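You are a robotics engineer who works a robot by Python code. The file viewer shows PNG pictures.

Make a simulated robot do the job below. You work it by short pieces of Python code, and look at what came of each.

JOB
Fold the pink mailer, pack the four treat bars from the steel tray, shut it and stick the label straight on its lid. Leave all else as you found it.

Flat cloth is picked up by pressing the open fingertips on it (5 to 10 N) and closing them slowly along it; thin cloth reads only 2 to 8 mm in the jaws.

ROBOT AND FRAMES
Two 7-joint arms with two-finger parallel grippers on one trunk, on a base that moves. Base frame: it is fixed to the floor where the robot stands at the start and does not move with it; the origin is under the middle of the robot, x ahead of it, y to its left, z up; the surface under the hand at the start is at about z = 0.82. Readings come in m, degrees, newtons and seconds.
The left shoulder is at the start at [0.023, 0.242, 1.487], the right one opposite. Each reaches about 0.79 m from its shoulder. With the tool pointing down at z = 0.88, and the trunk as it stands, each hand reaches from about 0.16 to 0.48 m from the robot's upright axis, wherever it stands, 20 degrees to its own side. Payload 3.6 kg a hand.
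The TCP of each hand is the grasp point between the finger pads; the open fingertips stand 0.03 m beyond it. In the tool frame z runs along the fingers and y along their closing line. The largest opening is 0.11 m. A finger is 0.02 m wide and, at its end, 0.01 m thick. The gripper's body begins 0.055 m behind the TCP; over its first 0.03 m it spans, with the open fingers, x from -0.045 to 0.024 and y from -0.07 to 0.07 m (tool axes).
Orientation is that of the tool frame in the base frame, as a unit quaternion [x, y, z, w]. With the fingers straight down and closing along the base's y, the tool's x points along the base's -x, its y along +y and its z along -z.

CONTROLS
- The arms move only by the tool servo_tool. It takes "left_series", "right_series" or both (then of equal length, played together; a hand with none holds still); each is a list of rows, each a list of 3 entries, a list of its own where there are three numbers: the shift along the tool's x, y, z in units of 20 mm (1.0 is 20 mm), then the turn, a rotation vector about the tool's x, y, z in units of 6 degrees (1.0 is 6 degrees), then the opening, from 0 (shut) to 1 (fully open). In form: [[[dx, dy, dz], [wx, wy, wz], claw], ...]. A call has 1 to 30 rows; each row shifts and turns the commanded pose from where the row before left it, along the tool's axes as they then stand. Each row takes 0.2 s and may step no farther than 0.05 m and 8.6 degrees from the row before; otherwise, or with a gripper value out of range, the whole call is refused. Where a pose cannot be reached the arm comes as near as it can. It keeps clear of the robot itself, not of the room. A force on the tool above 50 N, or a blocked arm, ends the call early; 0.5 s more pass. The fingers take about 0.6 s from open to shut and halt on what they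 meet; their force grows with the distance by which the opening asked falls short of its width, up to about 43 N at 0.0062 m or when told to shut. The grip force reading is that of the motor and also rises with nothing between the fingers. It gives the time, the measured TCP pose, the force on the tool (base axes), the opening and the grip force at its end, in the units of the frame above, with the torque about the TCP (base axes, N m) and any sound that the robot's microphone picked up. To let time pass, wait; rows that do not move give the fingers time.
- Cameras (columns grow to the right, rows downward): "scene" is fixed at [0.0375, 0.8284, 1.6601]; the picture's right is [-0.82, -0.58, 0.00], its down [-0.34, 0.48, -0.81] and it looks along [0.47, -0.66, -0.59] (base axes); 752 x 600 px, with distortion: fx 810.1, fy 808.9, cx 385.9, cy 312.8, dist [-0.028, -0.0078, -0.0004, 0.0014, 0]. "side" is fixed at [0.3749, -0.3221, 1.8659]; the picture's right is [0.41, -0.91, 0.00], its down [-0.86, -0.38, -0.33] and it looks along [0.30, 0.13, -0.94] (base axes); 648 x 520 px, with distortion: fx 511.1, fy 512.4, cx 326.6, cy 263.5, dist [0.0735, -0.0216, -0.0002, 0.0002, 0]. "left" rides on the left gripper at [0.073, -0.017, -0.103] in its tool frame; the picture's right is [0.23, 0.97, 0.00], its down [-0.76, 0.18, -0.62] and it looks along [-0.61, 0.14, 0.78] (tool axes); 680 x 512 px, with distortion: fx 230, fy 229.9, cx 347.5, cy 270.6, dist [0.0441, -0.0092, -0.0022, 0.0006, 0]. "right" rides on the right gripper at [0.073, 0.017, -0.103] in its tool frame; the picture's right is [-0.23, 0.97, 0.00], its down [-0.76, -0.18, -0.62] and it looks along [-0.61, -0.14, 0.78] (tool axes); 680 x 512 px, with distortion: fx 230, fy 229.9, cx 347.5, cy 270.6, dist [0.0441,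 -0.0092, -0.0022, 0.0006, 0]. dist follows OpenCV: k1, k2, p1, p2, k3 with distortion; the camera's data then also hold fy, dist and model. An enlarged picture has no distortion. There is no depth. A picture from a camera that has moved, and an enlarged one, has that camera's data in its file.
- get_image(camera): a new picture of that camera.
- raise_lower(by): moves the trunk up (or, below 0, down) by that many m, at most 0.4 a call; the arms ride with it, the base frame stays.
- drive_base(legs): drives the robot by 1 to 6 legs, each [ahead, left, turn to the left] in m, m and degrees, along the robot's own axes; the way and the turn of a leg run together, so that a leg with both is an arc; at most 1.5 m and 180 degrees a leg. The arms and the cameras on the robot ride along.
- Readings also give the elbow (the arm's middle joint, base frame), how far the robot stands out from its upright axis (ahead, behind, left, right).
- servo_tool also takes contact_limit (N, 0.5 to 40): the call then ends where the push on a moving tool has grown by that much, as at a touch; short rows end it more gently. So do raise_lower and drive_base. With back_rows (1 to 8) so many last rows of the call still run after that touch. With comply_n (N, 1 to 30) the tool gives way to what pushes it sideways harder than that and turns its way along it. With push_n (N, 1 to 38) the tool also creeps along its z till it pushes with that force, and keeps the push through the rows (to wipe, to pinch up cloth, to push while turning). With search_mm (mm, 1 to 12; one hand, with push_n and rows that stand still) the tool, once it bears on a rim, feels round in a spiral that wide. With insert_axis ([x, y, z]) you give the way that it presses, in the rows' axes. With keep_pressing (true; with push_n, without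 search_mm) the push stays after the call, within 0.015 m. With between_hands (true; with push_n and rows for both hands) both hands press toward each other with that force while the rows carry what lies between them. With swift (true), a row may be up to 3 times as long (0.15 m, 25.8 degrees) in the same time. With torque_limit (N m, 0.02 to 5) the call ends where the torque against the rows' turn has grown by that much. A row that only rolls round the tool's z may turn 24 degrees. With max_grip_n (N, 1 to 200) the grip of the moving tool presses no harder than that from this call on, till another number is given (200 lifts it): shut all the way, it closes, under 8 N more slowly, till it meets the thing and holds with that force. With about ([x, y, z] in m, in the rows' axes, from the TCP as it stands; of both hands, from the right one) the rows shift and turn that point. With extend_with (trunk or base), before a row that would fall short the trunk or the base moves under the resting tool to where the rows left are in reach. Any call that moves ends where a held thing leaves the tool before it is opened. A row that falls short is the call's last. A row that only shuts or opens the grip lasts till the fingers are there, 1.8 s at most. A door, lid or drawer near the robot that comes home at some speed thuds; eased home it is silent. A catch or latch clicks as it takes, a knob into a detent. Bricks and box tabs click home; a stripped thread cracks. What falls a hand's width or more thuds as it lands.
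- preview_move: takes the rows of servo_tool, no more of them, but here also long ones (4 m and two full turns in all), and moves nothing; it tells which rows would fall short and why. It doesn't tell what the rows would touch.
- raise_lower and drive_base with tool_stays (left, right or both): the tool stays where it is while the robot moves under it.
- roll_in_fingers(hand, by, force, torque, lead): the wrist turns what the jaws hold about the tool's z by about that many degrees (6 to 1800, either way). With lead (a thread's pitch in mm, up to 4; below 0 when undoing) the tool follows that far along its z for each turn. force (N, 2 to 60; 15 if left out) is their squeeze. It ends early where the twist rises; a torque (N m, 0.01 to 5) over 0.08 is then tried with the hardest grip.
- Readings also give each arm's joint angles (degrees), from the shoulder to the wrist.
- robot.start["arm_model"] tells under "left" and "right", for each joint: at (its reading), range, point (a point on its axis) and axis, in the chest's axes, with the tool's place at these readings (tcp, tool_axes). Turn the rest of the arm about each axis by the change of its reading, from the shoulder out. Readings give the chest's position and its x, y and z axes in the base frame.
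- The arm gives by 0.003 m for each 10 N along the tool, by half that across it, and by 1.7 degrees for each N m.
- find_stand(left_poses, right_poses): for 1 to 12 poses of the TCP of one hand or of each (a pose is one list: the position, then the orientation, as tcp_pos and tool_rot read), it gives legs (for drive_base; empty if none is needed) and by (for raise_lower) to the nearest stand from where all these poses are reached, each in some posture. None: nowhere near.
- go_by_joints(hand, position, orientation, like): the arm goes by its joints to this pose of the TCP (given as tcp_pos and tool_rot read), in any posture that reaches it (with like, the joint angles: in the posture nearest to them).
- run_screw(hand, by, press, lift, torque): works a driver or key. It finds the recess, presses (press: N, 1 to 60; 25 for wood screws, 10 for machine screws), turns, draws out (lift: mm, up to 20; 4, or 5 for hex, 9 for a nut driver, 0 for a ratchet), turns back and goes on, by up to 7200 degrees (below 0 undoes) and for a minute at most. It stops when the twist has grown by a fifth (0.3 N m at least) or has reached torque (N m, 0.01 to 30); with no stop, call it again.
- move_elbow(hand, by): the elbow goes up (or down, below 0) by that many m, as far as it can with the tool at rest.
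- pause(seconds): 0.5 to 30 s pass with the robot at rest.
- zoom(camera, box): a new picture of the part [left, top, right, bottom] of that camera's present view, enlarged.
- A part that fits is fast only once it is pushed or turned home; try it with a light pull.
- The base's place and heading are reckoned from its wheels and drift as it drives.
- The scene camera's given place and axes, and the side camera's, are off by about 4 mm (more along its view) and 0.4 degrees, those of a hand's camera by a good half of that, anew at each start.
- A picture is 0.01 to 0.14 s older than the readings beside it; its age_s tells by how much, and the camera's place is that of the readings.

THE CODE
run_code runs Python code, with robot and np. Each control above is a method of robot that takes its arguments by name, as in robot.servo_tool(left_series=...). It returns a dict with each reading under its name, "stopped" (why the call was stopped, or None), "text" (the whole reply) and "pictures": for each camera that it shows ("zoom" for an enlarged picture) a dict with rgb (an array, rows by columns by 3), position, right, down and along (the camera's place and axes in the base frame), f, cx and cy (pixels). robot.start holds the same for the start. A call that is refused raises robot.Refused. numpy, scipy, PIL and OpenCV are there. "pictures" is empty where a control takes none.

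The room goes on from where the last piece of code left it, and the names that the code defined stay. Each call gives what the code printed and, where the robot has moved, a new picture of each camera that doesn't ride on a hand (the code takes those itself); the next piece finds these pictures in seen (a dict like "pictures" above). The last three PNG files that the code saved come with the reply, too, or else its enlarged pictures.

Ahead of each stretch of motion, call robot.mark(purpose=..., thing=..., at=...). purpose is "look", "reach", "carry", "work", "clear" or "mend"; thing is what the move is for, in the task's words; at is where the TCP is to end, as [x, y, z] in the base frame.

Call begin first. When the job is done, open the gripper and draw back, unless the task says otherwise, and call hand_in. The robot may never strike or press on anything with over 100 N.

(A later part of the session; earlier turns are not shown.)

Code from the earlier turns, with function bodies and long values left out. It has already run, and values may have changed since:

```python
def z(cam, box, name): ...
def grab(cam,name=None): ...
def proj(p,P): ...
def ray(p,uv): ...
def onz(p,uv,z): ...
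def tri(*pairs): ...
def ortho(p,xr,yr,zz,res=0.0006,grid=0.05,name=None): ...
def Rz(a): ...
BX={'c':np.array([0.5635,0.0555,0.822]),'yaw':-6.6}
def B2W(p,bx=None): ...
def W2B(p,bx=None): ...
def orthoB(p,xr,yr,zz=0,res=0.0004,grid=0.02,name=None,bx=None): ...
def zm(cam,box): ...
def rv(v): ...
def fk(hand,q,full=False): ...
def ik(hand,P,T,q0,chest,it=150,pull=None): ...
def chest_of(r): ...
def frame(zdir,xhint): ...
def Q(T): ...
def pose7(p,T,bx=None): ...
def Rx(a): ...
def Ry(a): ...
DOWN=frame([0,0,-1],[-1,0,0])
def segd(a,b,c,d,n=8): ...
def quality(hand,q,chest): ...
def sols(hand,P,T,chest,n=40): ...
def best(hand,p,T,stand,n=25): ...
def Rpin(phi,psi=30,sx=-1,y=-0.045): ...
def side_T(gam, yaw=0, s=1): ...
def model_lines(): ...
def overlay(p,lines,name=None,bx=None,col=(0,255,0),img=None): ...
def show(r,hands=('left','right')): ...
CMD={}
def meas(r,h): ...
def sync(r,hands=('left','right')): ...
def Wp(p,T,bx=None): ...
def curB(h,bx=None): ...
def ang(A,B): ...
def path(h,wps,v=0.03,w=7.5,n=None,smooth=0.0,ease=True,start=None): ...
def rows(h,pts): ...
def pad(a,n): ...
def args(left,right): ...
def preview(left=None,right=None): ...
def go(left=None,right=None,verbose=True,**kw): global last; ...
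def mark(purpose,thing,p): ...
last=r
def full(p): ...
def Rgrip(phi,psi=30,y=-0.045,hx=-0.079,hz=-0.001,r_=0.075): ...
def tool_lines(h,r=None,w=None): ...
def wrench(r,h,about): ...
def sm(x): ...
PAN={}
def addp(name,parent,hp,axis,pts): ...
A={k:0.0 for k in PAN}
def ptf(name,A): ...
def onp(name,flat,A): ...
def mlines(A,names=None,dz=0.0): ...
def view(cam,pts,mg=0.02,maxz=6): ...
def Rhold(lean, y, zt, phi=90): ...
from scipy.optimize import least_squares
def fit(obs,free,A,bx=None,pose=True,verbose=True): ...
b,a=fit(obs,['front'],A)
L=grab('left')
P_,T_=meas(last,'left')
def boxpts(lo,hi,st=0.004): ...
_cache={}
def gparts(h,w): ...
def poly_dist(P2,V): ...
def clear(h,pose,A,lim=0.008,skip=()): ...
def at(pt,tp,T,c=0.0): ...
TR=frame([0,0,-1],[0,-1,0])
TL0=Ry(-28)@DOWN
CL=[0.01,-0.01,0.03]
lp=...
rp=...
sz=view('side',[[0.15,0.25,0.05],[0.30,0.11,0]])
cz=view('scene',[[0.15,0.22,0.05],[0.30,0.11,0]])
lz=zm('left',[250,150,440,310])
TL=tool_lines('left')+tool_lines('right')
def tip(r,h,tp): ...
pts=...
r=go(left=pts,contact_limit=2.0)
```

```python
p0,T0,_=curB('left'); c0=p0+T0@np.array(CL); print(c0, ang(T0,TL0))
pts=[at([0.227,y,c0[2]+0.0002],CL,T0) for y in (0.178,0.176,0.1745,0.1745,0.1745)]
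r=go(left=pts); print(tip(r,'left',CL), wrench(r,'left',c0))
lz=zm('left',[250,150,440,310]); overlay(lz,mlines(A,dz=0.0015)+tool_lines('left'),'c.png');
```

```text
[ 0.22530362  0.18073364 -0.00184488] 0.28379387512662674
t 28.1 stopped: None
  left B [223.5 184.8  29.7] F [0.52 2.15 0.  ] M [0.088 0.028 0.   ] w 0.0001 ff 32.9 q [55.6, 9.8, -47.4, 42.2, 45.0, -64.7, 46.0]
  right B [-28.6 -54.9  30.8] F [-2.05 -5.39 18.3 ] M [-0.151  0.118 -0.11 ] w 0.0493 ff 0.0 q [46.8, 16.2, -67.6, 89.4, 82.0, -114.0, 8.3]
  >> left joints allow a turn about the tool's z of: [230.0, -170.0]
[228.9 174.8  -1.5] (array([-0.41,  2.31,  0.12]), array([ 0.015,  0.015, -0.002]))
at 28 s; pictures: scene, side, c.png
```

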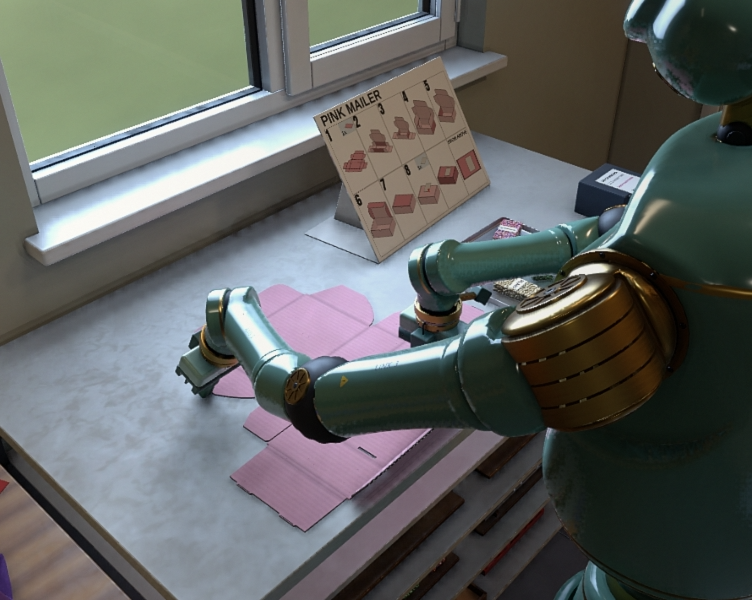

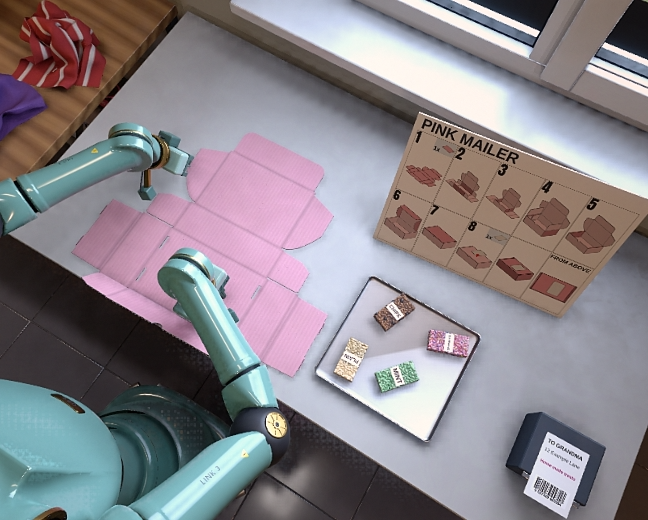

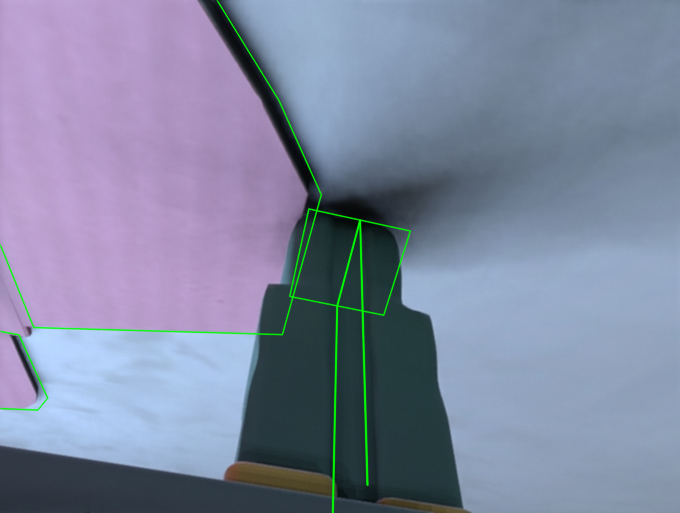

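```python
def Tl(beta,theta): return Rx(-beta)@Ry(-theta)@DOWN
pts=[]
for e,be in [(2,0),(5,0),(9,2),(14,6),(20,12),(27,19),(33,26),(38,32)]:
    er=np.radians(e)
    pts.append(at([0.227,0.1737-0.064*(1-np.cos(er))-0.001*min(1,e/10),-0.0015+0.064*np.sin(er)],CL,Tl(be,28)))
preview(left=pts)
mark('work','side flap of the lid',pts[-1][0])
r=go(left=pts); print(tip(r,'left',CL))
A1=dict(A); A1['dustL']=38
lz=zm('left',[150,100,440,330]); overlay(lz,mlines(A1,dz=0.0015)+tool_lines('left'),'c.png')
overlay(view('side',[[0.15,0.25,0.05],[0.37,-0.11,0]]),mlines(A1,dz=0.0015),'a.png');
```

```text
every row is in reach
t 30.1 stopped: None
  left B [225.3 184.2  59.7] F [2.76 4.05 0.  ] M [ 0.052 -0.016  0.08 ] w 0.0001 ff 32.7 q [51.1, 15.3, -31.1, 45.5, 75.5, -60.4, 25.4]
  right B [-29.  -55.6  30.6] F [-0.51 -3.36 17.5 ] M [-0.101  0.122 -0.27 ] w 0.0493 ff 0.0 q [46.8, 16.2, -67.6, 89.3, 82.0, -114.0, 8.5]
  >> left joints allow a turn about the tool's z of: [190.0, -150.0]
[230.6 159.3  38.5]
at 30 s; pictures: scene, side, c.png, a.png
```

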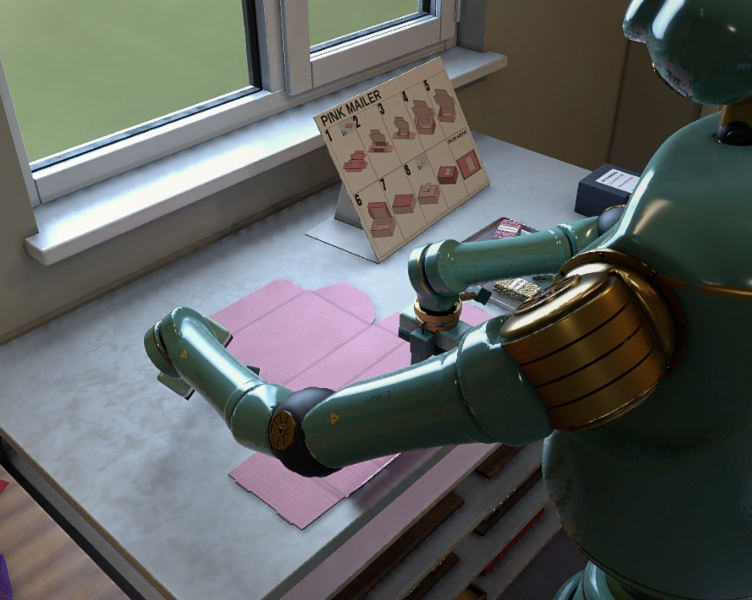

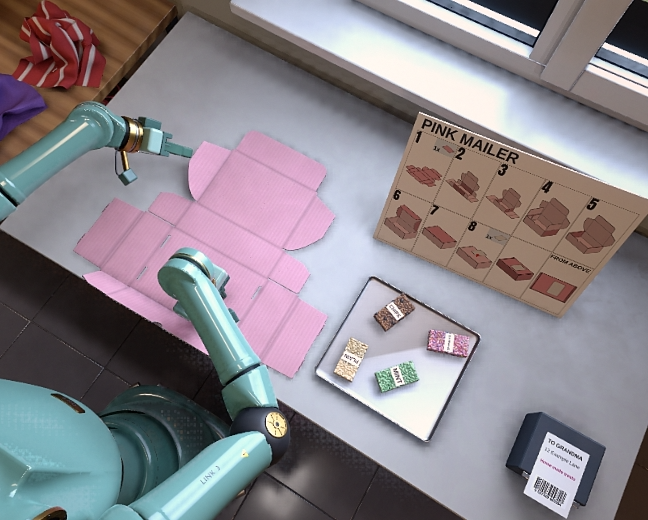

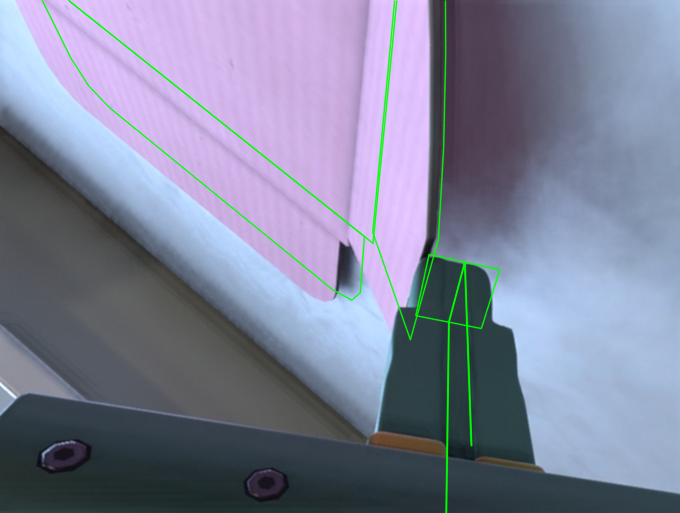

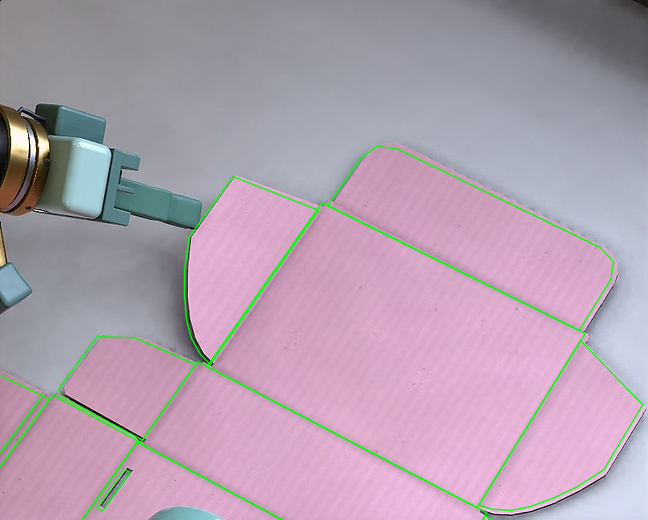

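```python
from scipy.ndimage import map_coordinates, gaussian_filter
def free_edges(k):
    P=PAN[k]['pts']; o=[]
    hs=[(PAN[k]['hp'],PAN[k]['axis'])] if PAN[k]['parent'] else []
    hs+=[(c_['hp'],c_['axis']) for c_ in PAN.values() if c_['parent']==k]
    area=np.sum(P[:,0]*np.roll(P[:,1],-1)-P[:,1]*np.roll(P[:,0],-1))
    for a_,b_ in zip(P,np.roll(P,-1,0)):
        if any(np.linalg.norm(np.cross(a_-h,ax))<1e-4 and np.linalg.norm(np.cross(b_-h,ax))<1e-4 for h,ax in hs): continue
        e=b_-a_; Ln=np.linalg.norm(e); nrm=np.array([e[1],-e[0],0])/Ln*np.sign(area)
        if Ln<0.006: continue
        for t in np.linspace(0,1,int(Ln/0.005)+3)[1:-1]: o.append((a_+t*e,nrm,e/Ln))
    if k=='base':
        for s in (1,-1):
            for t in (1,-1):
                for x in np.linspace(.028,.055,5):
                    o.append((np.array([t*x,s*.1145,0]),np.array([0,s,0.]),np.array([1.,0,0]))); o.append((np.array([t*x,s*.1195,0]),np.array([0,-s,0.]),np.array([1.,0,0])))
                for _ in range(3):
                    o.append((np.array([t*.025,s*.117,0]),np.array([t,0,0.]),np.array([0,1.,0]))); o.append((np.array([t*.058,s*.117,0]),np.array([-t,0,0.]),np.array([0,1.,0])))
    return [np.array(x) for x in zip(*o)] if o else None
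FE={k:free_edges(k) for k in PAN}
def efit(pics,free,A,bx=None,pose=True,ranges=(0.008,0.005,0.003,0.002),panels=None,names=None):
    bx=dict(bx or BX); A=dict(A); feats=[]
    for p in pics:
        im=p['rgb'].astype(float); feats.append((gaussian_filter(im[...,0]-im[...,1],0.8),gaussian_filter(im,(1,1,0))))
    for rg in ranges:
        data=[]; TF={k:ptf(k,A) for k in PAN}
        for ip,(p,(ft,im)) in enumerate(zip(pics,feats)):
            cam=W2B(p['position'],bx); H,W=ft.shape
            for k in panels or PAN:
                if FE[k] is None: continue
                R_,t_=TF[k]; f0,n0,e0=FE[k]
                sgn=np.sign((cam-(f0.mean(0)@R_.T+t_))@R_[:,2]); f=f0+[0,0,0.0015*sgn]; X=f@R_.T+t_
                vis=np.ones(len(X),bool)
                for j in PAN:
                    if j==k: continue
                    Rj,tj=TF[j]; a_=(X-tj)@Rj; c_=(cam-tj)@Rj
                    tt=a_[:,2]/(a_[:,2]-c_[2]); hit=a_+(c_-a_)*tt[:,None]
                    m=(tt>0)&(tt<1)&(np.abs(a_[:,2])>0.002)
                    if m.any(): vis[m]&=poly_dist(hit[m,:2],PAN[j]['pts'][:,:2])>0.001
                Wd=B2W(X,bx); dep=(Wd-p['position'])@p['along']; vis&=dep>0.03
                uv=proj(p,Wd); te=proj(p,B2W((f+e0*.001)@R_.T+t_,bx))-uv; no=proj(p,B2W((f+n0*.001)@R_.T+t_,bx))-uv
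                te/=np.linalg.norm(te,axis=1)[:,None]+1e-9; nn=np.c_[te[:,1],-te[:,0]]; sg=(nn*no).sum(1); nn*=np.sign(sg)[:,None]
                vis&=np.abs(sg)>0.12*p['f']/np.abs(dep)*.001
                for i in np.where(vis&(uv[:,0]>8)&(uv[:,0]<W-8)&(uv[:,1]>8)&(uv[:,1]<H-8))[0]:
                    pr=max(3,rg*p['f']/dep[i]); s=np.arange(-pr-2,pr+2.01,0.5); q=uv[i]+s[:,None]*nn[i]
                    v=map_coordinates(ft,[q[:,1],q[:,0]],order=1,mode='nearest'); g=(v[:-6]-v[6:]); sc=g*np.exp(-0.3*(s[3:-3]/pr)**2); j=sc.argmax()
                    if g[j]<10 or v[j]<18: continue
                    qo=(uv[i]+(s[j+3]+4)*nn[i]).round().astype(int); co=im[np.clip(qo[1],0,H-1),np.clip(qo[0],0,W-1)]
                    if co[1]>co[0]*1.22+3: continue
                    data.append((ip,k,f[i],uv[i]+s[j+3]*nn[i],nn[i],dep[i]/p['f']*1000))
        groups={}
        for d in data: groups.setdefault((d[0],d[1]),[]).append(d[2:])
        groups={k:[np.array(x) for x in zip(*v)] for k,v in groups.items()}
        def unpack(x):
            b=dict(bx); a=dict(A); k=0
            if pose: b={'c':B2W([x[0],x[1],0],bx),'yaw':bx['yaw']+x[2]*100}; k=3
            for i,f in enumerate(free):
                for g in f.split('='): a[g]=x[k+i]*100
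            return b,a
        x0=np.array(([0,0,0] if pose else [])+[A[f.split('=')[0]]/100 for f in free])
        def res(x):
            b,a=unpack(x); o=[]
            for (ip,k),(f,uv,nn,sc) in groups.items():
                R_,t_=ptf(k,a); o.append(((proj(pics[ip],B2W(f@R_.T+t_,b))-uv)*nn).sum(1)*sc)
            return np.concatenate(o+[(x-x0)*3])
        s=least_squares(res,x0,loss='soft_l1',f_scale=0.7); bx,A=unpack(s.x)
    rr=res(s.x)
    print('shift',(W2B(bx['c'])*1000).round(1)[:2],'dyaw',round(bx['yaw']-BX['yaw'],2),{f:round(float(A[f.split('=')[0]]),1) for f in free},'n',len(rr),'med',np.median(np.abs(rr)).round(2))
    for p,nm in zip(pics,names or []): overlay(p,mlines(A),nm,bx=bx)
    return bx,A
# camera corrections into the robot's present frame
CORR={'side':B2W([0.002,0,0])-BX['c'],'scene':B2W([-0.002,-0.002,0])-BX['c']}
def fixc(p,cam):
    p=dict(p)
    if cam in CORR: p['position']=p['position']+CORR[cam]
    else:
        d=np.radians({'left':0.72,'right':-0.35}[cam]); Rc=rv(p['down']*d)
        p['right'],p['along']=Rc@p['right'],Rc@p['along']
    return p
def V(cam,pts=None,mg=0.02):
    return fixc(grab(cam) if pts is None else view(cam,pts,mg),cam)
s1=V('side',[[0.08,0.28,0.05],[0.37,-0.11,0],[0.37,0.11,0.05],[0.2,-0.19,0]]); s2=V('side',[[-0.12,0.2,0.06],[0.08,0.28,0],[-0.08,-0.28,0],[0.15,-0.28,0]])
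b,a=efit([s1,s2],['back','lid','dustL','front'],A1,names=['a.png','b.png'])
overlay(fixc(zm('left',[150,100,440,330]),'left'),mlines(a,dz=0.0015,),'c.png',bx=b);
```

```text
shift [1.7 0.1] dyaw -0.94 {'back': 0.3, 'lid': 1.7, 'dustL': 35.9, 'front': 56.3} n 741 med 0.15
at 30 s; pictures: a.png, b.png, c.png
```

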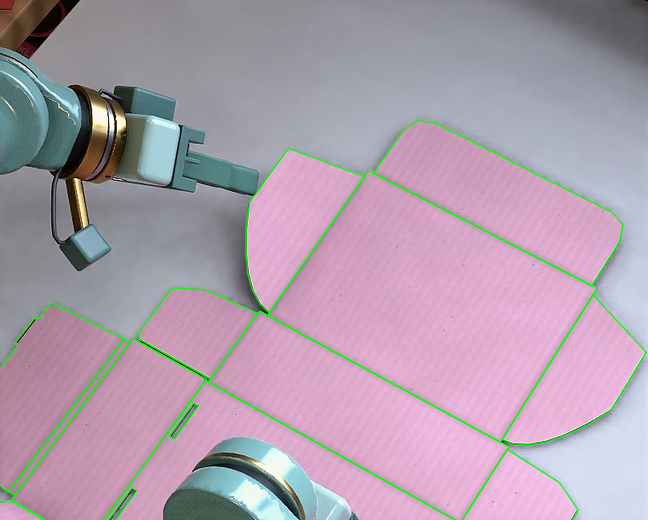

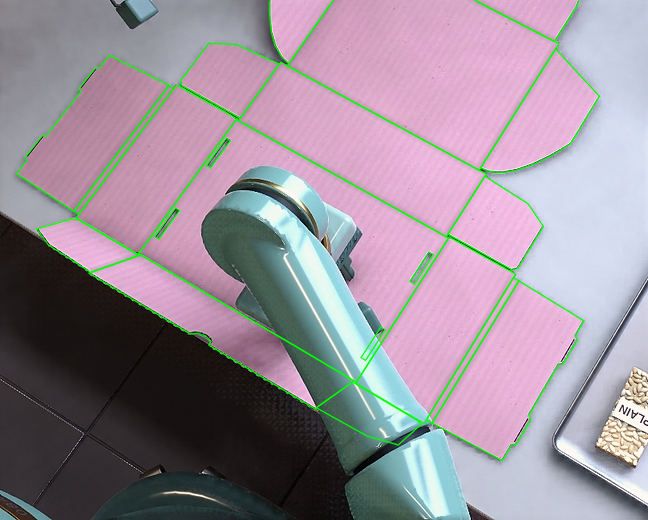

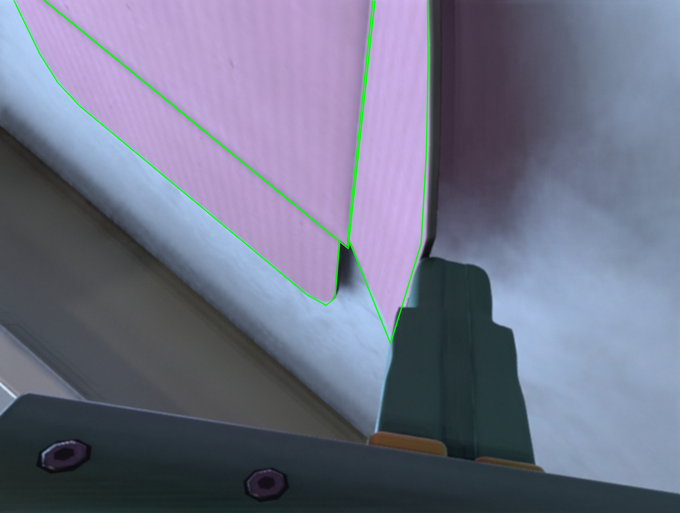

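```python
BX.update(b); A.update(a)
def polar_back(a_,phi,y): 
    ph=np.radians(phi); return np.array([0.0795+a_*np.cos(ph)+0.0015*np.sin(ph),y,a_*np.sin(ph)-0.0015*np.cos(ph)])
def Lb(a_,phi,y,be,th): return at(polar_back(a_/1000,phi,y/1000),CL,Tl(be,th))
print(tip(last,'left',CL), W2B(CMD['left'][0]+CMD['left'][1]@np.array(CL)))
w1=[Lb(151,16.5,153,43,28),Lb(147,18,141,52,28),Lb(141,21,127,56,28),Lb(135,28,115,57,25),Lb(130,42,108,58,16)]
w2=[Lb(125,56,106,58,7),Lb(120,70,105,58,-2),Lb(110,84,104,58,-10),Lb(85,90,103,57,-14),Lb(62,93,102,55,-15),Lb(60,98,102,55,-15)]
lp=path('left',w1,v=0.012,w=6,smooth=0.7); print(len(lp))
preview(left=lp+path('left',w2,v=0.015,start=lp[-1],ease=False))
mark('work','back wall and lid of the pink mailer',lp[-1][0])
r=go(left=lp+[lp[-1]]*2); print(tip(r,'left',CL),wrench(r,'left',[0.0795,0.1,0]))
A1=dict(A); A1.update(back=38,lid=8,dustL=25)
s1=V('side',[[0.08,0.28,0.05],[0.3,-0.11,0.22],[0.3,0.11,0.22],[0.2,-0.19,0.1],[0.08,-0.2,0]]); s2=V('side',[[-0.12,0.2,0.06],[0.08,0.28,0],[-0.08,-0.28,0],[0.15,-0.28,0]])
b,a=efit([s1,s2],['back','lid','dustL','front'],A1,names=['a.png'],ranges=(0.02,0.012,0.008,0.004,0.002))
overlay(V('left'),mlines(a),'c.png',bx=b);
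```

```text
[226.3 163.   38.5] [0.22265913 0.16275736 0.03790233]
10
every row is in reach
t 32.9 stopped: None
  left B [179.9 138.9  93. ] F [-0.14  0.39 -0.1 ] M [0.009 0.011 0.02 ] w 0.0001 ff 33.2 q [49.8, 12.4, -19.2, 41.3, 104.6, -80.1, 19.1]
  right B [-30.1 -56.2  30.6] F [ 0.11 -4.01 18.8 ] M [-0.136  0.147 -0.18 ] w 0.0493 ff 0.1 q [46.8, 16.3, -67.6, 89.4, 82.0, -113.9, 8.4]
  >> left joints allow a turn about the tool's z of: [190.0, -160.0]
[178.4 106.8  84.8] (array([-0.64, -0.01, -0.1 ]), array([ 0.006, -0.039,  0.044]))
shift [-0.2 -0.3] dyaw -0.16 {'back': -0.2, 'lid': 52.0, 'dustL': -28.6, 'front': 56.1} n 729 med 0.38
at 33 s; pictures: scene, side, a.png, c.png
```

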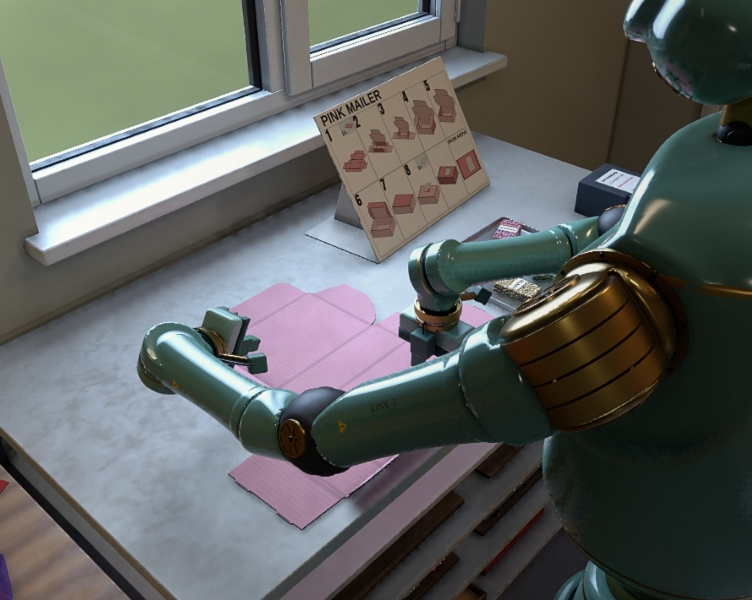

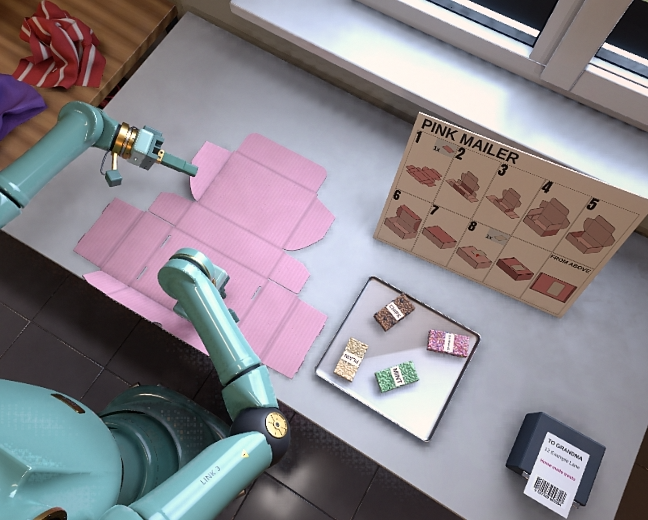

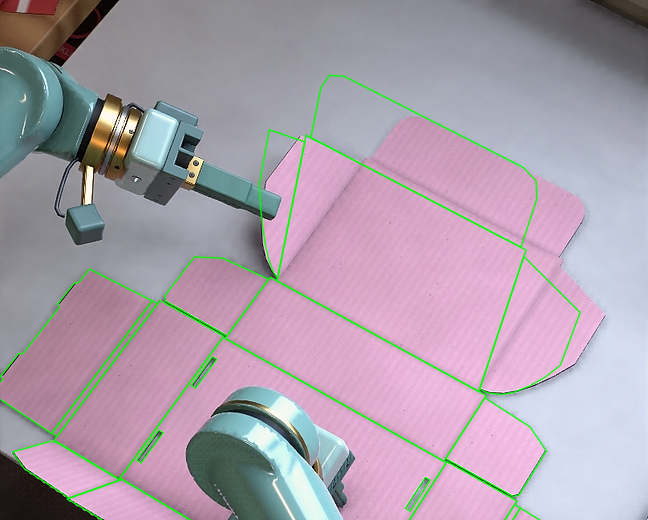

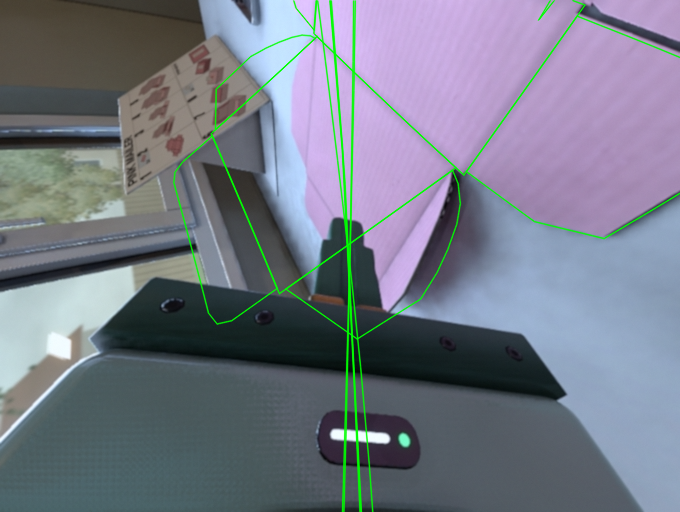

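```python
A1=dict(A); A1.update(back=0,lid=0,dustL=42)
b,a=efit([s1,s2,V('left')],['back','lid','dustL','front'],A1,names=['a.png','b.png','c.png'],ranges=(0.012,0.008,0.004,0.002))
```

```text
shift [-0.2 -0.2] dyaw -0.12 {'back': 0.4, 'lid': -0.7, 'dustL': 42.5, 'front': 56.3} n 906 med 0.39
at 33 s; pictures: a.png, b.png, c.png
```

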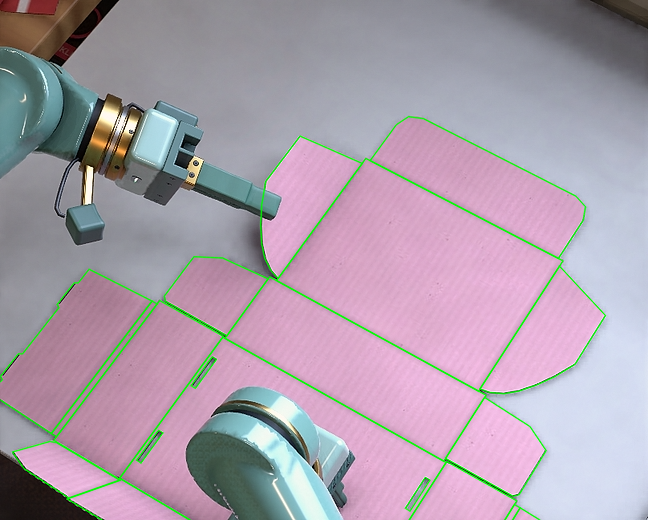

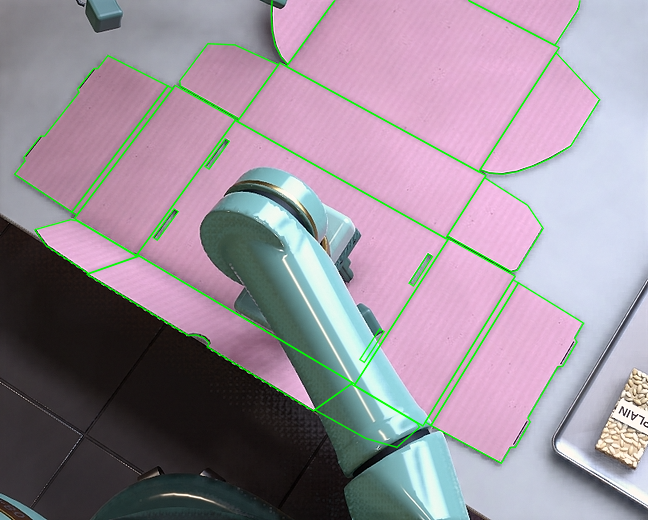

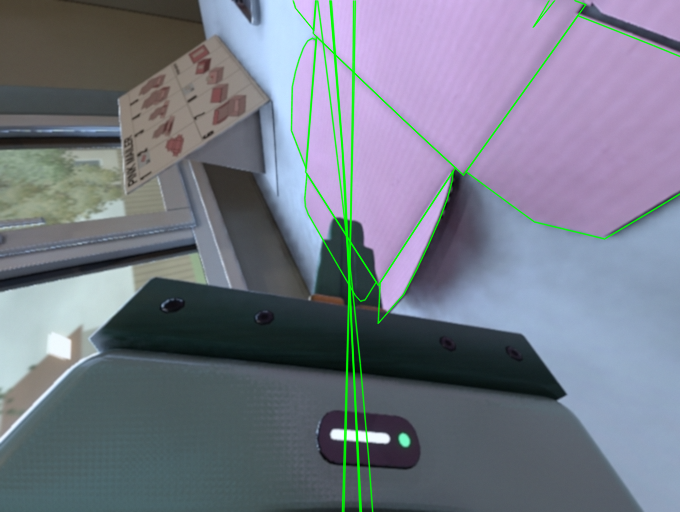

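```python
BX.update(b); A.update(a); A.update(back=0,lid=0)
def cage(phi,eps,th,xf,s,op,lid=0,lag=0):
    a_=dict(A); a_.update(back=phi,lid=lid,dustL=eps)
    R_,t_=ptf('dustL',a_); pt=onp('dustL',(xf,112.5+s),a_)
    T=Ry(lag)@R_@Rx(-90)@Ry(-th)@DOWN
    return at(pt,[0,0,0.03],T,op/110)
print(np.round(cage(0,42.5,30,215,21,9)[1]-Tl(47.5,30),3))
w=[cage(0,52,24,182,95,25),cage(0,43,30,190,80,34),cage(0,42.5,30,203,48,26),cage(0,42.5,30,212,30,14),cage(0,42.5,30,215,22,9)]
lp=path('left',w,v=0.018,w=6,smooth=0.6); print(len(lp))
for x in lp: print(clear('left',x,A,0.006))
preview(left=lp)
```

```text
[[ 0.  0.  0.]
 [ 0.  0.  0.]
 [-0.  0. -0.]]
10
{}
{}
{}
{}
{}
{}
{}
{}
{'f+/table': np.float64(5.9), 'f+/dustL': np.float64(5.6), 'f-/dustL': np.float64(5.6)}
{'f+/table': np.float64(2.3), 'f+/dustL': np.float64(3.0), 'f-/dustL': np.float64(3.0)}
every row is in reach
at 33 s; pictures: scene, side
```

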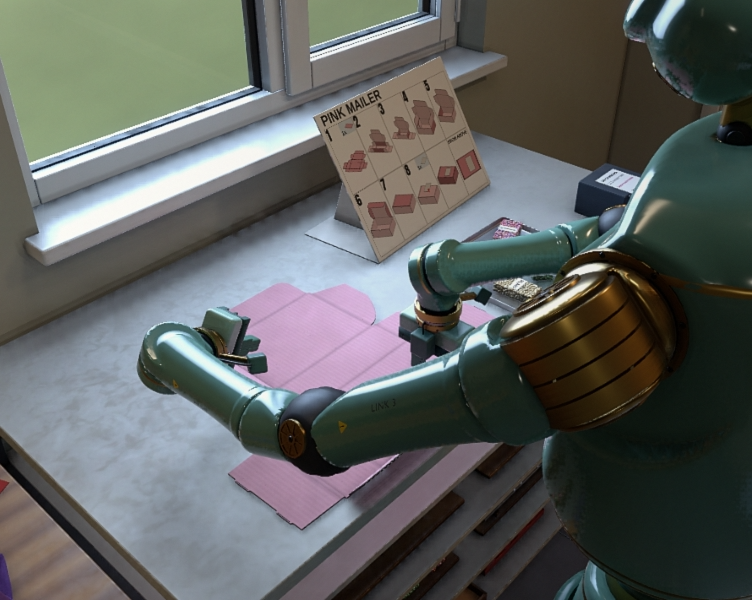

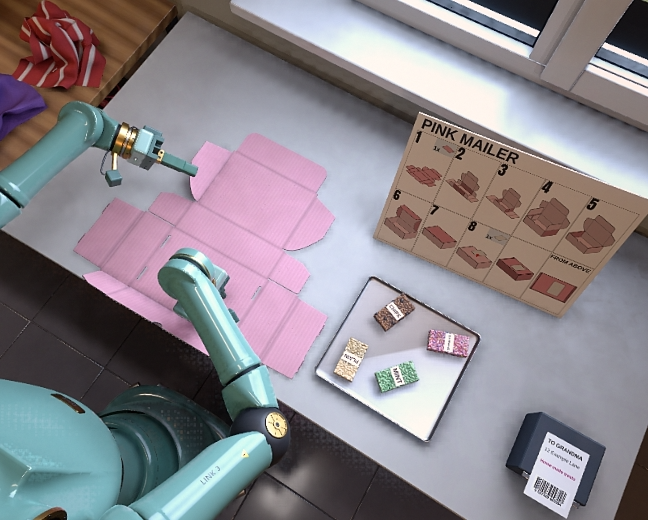

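```python
w=[cage(0,52,24,182,95,24),cage(0,43,30,190,80,24),cage(0,42.5,30,203,52,16),cage(0,42.5,30,211,34,10),cage(0,42.5,30,215,23,9)]
lp=path('left',w,v=0.016,w=6,smooth=0.6)
mark('mend','side flap of the lid',lp[-1][0])
r=go(left=lp)
overlay(fixc(zm('left',[230,130,460,330]),'left'),mlines(A),'b.png')
w1=[cage(6,41,29,214,21,9),cage(14,37,26,212,17,9),cage(28,30,18,206,11,10,lid=2),cage(45,24,8,198,7,11,lid=4)]
lp=path('left',w1,v=0.014,w=6,smooth=0.7); print(len(lp)); preview(left=lp)
```

```text
t 36.1 stopped: None
  left B [204.  148.5  33.2] F [ 0.21 -0.08  0.6 ] M [-0.007 -0.031  0.   ] w 0.0104 ff 0.0 q [46.0, 10.2, -21.7, 39.4, 89.0, -55.1, 8.0]
  right B [-29.7 -56.1  30.6] F [-1.25 -2.44 18.5 ] M [-0.113  0.119 -0.14 ] w 0.0493 ff 0.2 q [46.8, 16.3, -67.6, 89.4, 82.0, -113.9, 8.3]
  >> left joints allow a turn about the tool's z of: [180.0, -160.0]
9
every row is in reach
at 36 s; pictures: scene, side, b.png
```

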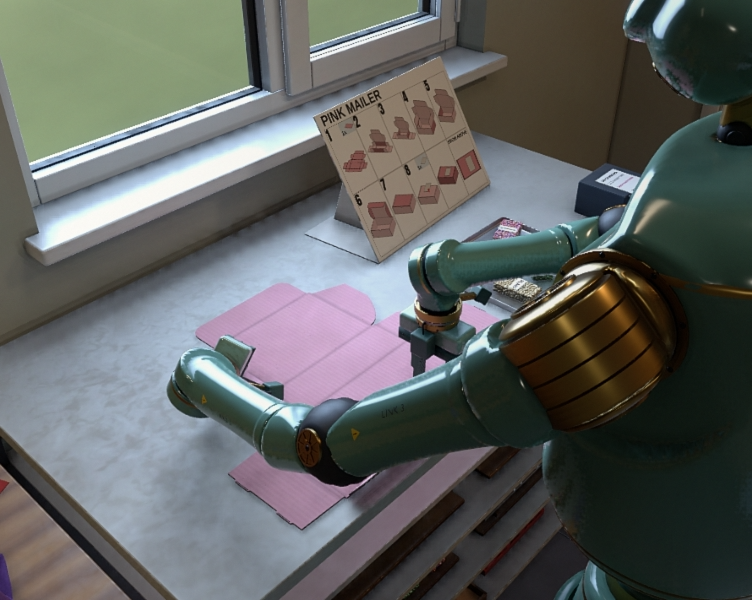

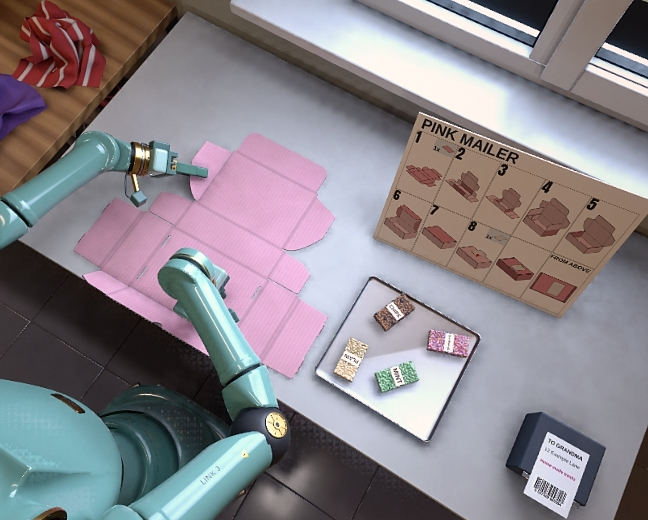

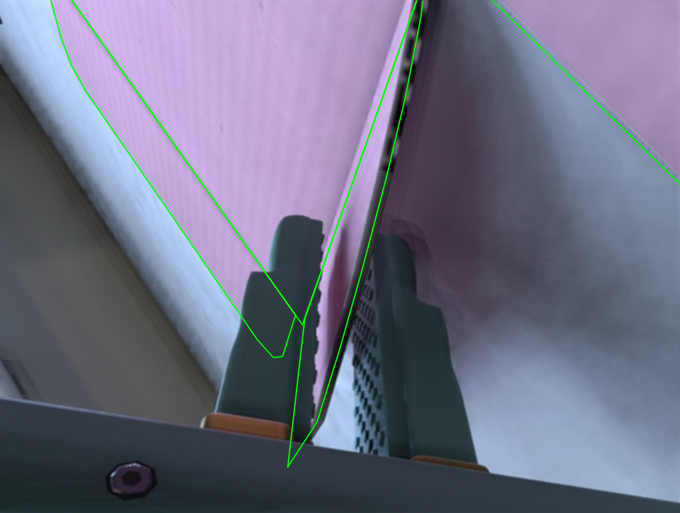

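```python
w1=[cage(6,41,29,214,21,9),cage(14,37,26,212,17,9),cage(28,30,18,206,11,9,lid=2),cage(45,24,8,198,7,9,lid=4)]
lp=path('left',w1,v=0.014,w=6,smooth=0.7)
mark('work','back wall and lid of the pink mailer',lp[-1][0])
r=go(left=lp+[lp[-1]]*2); print(wrench(r,'left',[0.0795,0.1,0]))
A1=dict(A); A1.update(back=38,lid=12,dustL=25)
s1=V('side',[[0.08,0.28,0.05],[0.3,-0.11,0.22],[0.3,0.11,0.22],[0.2,-0.19,0.1],[0.08,-0.2,0]]); s2=V('side',[[-0.12,0.2,0.06],[0.08,0.28,0],[-0.08,-0.28,0],[0.15,-0.28,0]])
b,a=efit([s1,s2,V('scene',[[0.3,-0.11,0.22],[0.3,0.11,0.22],[0.08,-0.2,0],[0.08,0.2,0]])],['back','lid','dustL','front'],A1,names=['a.png','c.png','b.png'],ranges=(0.02,0.012,0.008,0.004,0.002))
```

```text
t 38.7 stopped: None
  left B [149.7 146.7  92.3] F [-0.54  0.35 -0.3 ] M [-0.042  0.016  0.02 ] w 0.0081 ff 0.0 q [37.1, 10.8, -5.9, 47.5, 119.5, -80.0, -37.1]
  right B [-29.6 -56.1  30.6] F [ 0.08 -3.61 18.  ] M [-0.123  0.118 -0.11 ] w 0.0493 ff 0.0 q [46.8, 16.3, -67.6, 89.4, 82.0, -113.9, 8.2]
  >> left joints allow a turn about the tool's z of: [140.0, -220.0]
(array([0.05, 0.23, 0.06]), array([-0.06 ,  0.016,  0.034]))
shift [ 0.4 -0.2] dyaw -0.28 {'back': -0.6, 'lid': 52.2, 'dustL': -57.2, 'front': 56.1} n 780 med 0.44
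at 39 s; pictures: scene, side, a.png, c.png, b.png
```

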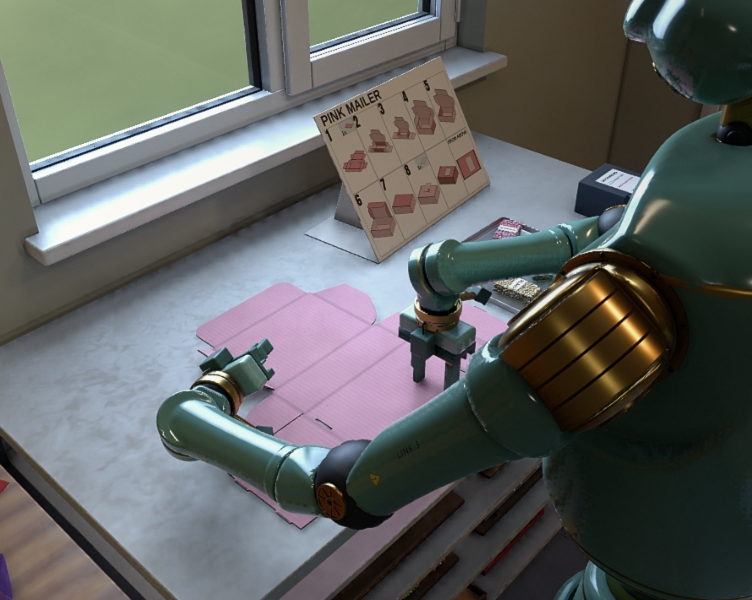

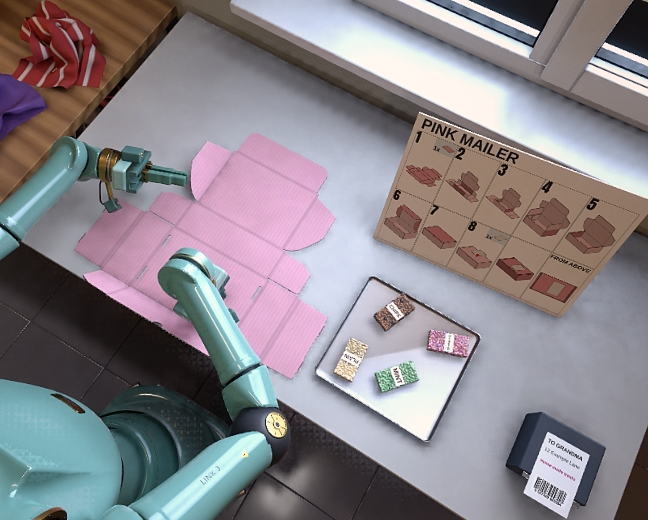

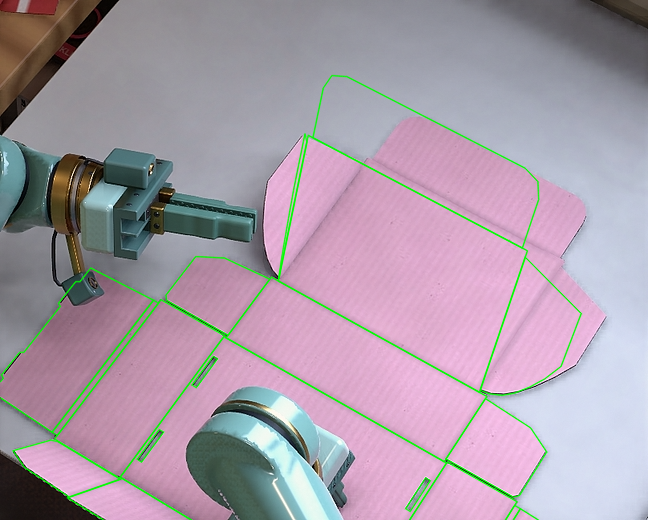

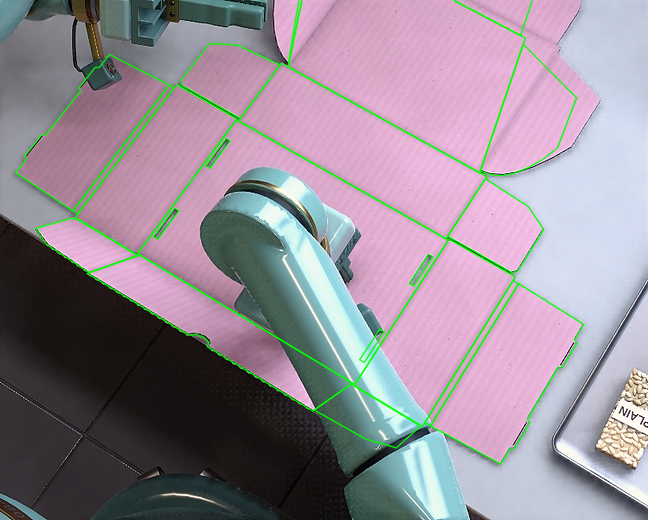

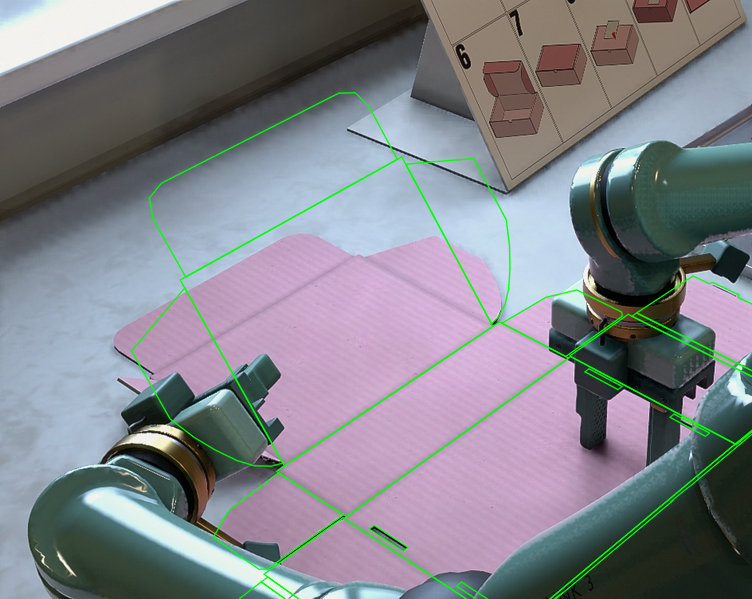

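```python
A1=dict(A); A1.update(back=0,lid=0,dustL=44)
b,a=efit([s1,s2,V('left')],['back','lid','dustL','front'],A1,names=['a.png','b.png','c.png'],ranges=(0.008,0.004,0.002))
BX.update(b); A.update(a); A.update(back=0,lid=0)
def pinL(phi,eps,th,xf=207,s=33,op=0,lid=0):
    a_=dict(A); a_.update(back=phi,lid=lid,dustL=eps)
    R_,t_=ptf('dustL',a_); pt=onp('dustL',(xf,112.5+s),a_)
    return at(pt,[0,0,0.016],R_@Rx(-90)@Ry(-th)@DOWN,op/110)
e0=A['dustL']
w=[pinL(8,45,26,180,88,24),pinL(0,e0,30,186,78,24),pinL(0,e0,30,198,55,15),pinL(0,e0,30,206,37,8),pinL(0,e0,30,207,32,5)]
lp=path('left',w,v=0.016,w=7,smooth=0.6); print(len(lp))
for x in lp: print(clear('left',x,A,0.006))
preview(left=lp)
```

```text
shift [ 0.3 -0.2] dyaw -0.26 {'back': 0.5, 'lid': -0.7, 'dustL': 43.3, 'front': 56.2} n 853 med 0.35
12
{}
{}
{}
{}
{}
{}
{}
{}
{}
{'f+/dustL': np.float64(5.6), 'f-/dustL': np.float64(5.6)}
{'f+/dustL': np.float64(3.0), 'f-/dustL': np.float64(3.0)}
{'f+/table': np.float64(2.6), 'f+/dustL': np.float64(1.0), 'f-/dustL': np.float64(1.0)}
every row is in reach
at 39 s; pictures: scene, side, a.png, b.png, c.png
```

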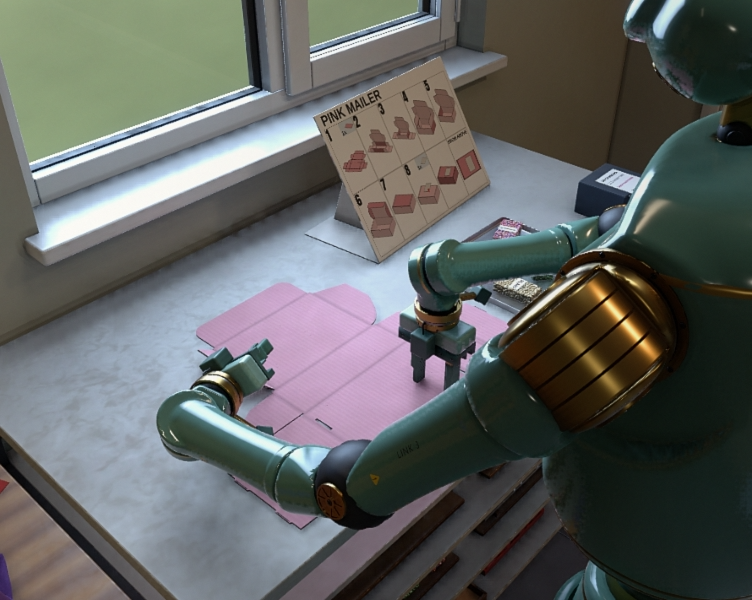

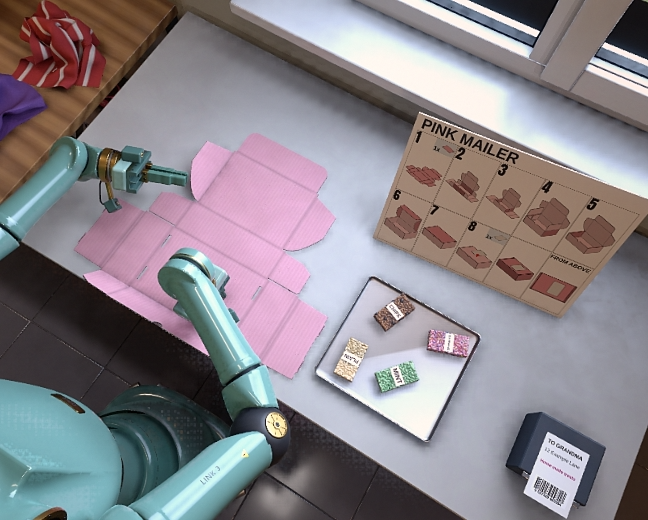

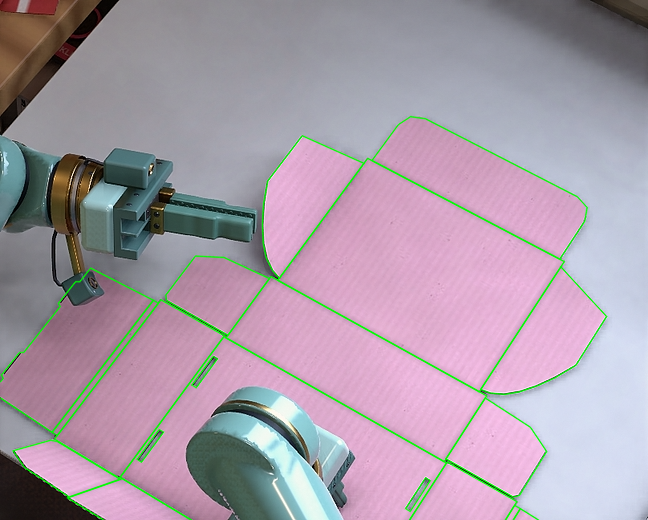

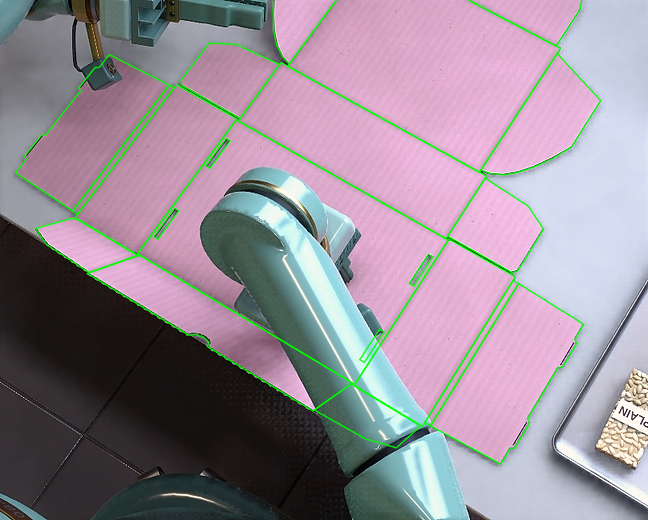

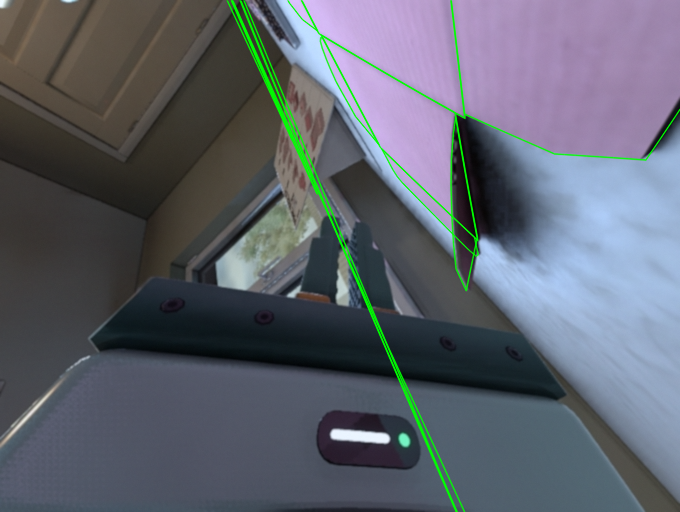

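```python
mark('mend','side flap of the lid',lp[-1][0])
g=pinL(0,e0,30,207,32,0)
r=go(left=lp+[g,g,g],max_grip_n=20)
w=[pinL(3,e0,30,207,32),pinL(9,42,29,207,32),pinL(16,40,26,207,32)]
lp=path('left',w,v=0.009,w=4,smooth=0.5)
mark('work','back wall and lid of the pink mailer',pinL(97,25,-20)[0])
r=go(left=lp+[lp[-1]]*3); print(wrench(r,'left',[0.0795,0.1,0]))
A1=dict(A); A1.update(back=15,lid=2,dustL=40)
s1=V('side',[[0.08,0.28,0.05],[0.37,-0.11,0.1],[0.37,0.11,0.1],[0.2,-0.19,0.05],[0.08,-0.2,0]]); s2=V('side',[[-0.12,0.2,0.06],[0.08,0.28,0],[-0.08,-0.28,0],[0.15,-0.28,0]])
b,a=efit([s1,s2,V('scene',[[0.37,-0.11,0.1],[0.37,0.11,0.1],[0.08,-0.2,0],[0.08,0.2,0]])],['back','lid','dustL','front'],A1,names=['a.png','c.png','b.png'],ranges=(0.012,0.008,0.004,0.002))
```

```text
t 42.6 stopped: None
  left B [200.8 144.1  30.4] F [-1.88 -2.12  0.1 ] M [-0.056 -0.036 -0.01 ] w 0.0025 ff 22.7 q [46.0, 9.3, -20.2, 39.2, 86.6, -56.2, 8.3]
  right B [-29.7 -56.   30.6] F [ 0.69 -2.64 17.5 ] M [-0.097  0.15  -0.1  ] w 0.0493 ff 0.0 q [46.8, 16.2, -67.6, 89.4, 82.0, -113.9, 8.2]
  >> left joints allow a turn about the tool's z of: [180.0, -160.0]
t 44.3 stopped: None
  left B [188.9 147.5  60.8] F [ 0.25 -0.48 -4.8 ] M [ 0.015 -0.139  0.5  ] w 0.0025 ff 21.1 q [36.7, 11.6, -15.8, 54.6, 91.1, -52.6, -3.0]
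  right B [-29.7 -55.6  30.7] F [-1.32 -2.66 19.3 ] M [-0.124  0.027 -0.1  ] w 0.0493 ff 0.0 q [46.8, 16.3, -67.6, 89.6, 81.8, -113.8, 8.2]
  >> left joints allow a turn about the tool's z of: [160.0, -180.0]
(array([-0.02, -1.39, -4.68]), array([-0.123,  0.371,  0.349]))
shift [0.2 0.7] dyaw 0.02 {'back': 14.6, 'lid': -0.2, 'dustL': 41.6, 'front': 55.8} n 1017 med 0.38
at 44 s; pictures: scene, side, a.png, c.png, b.png
```

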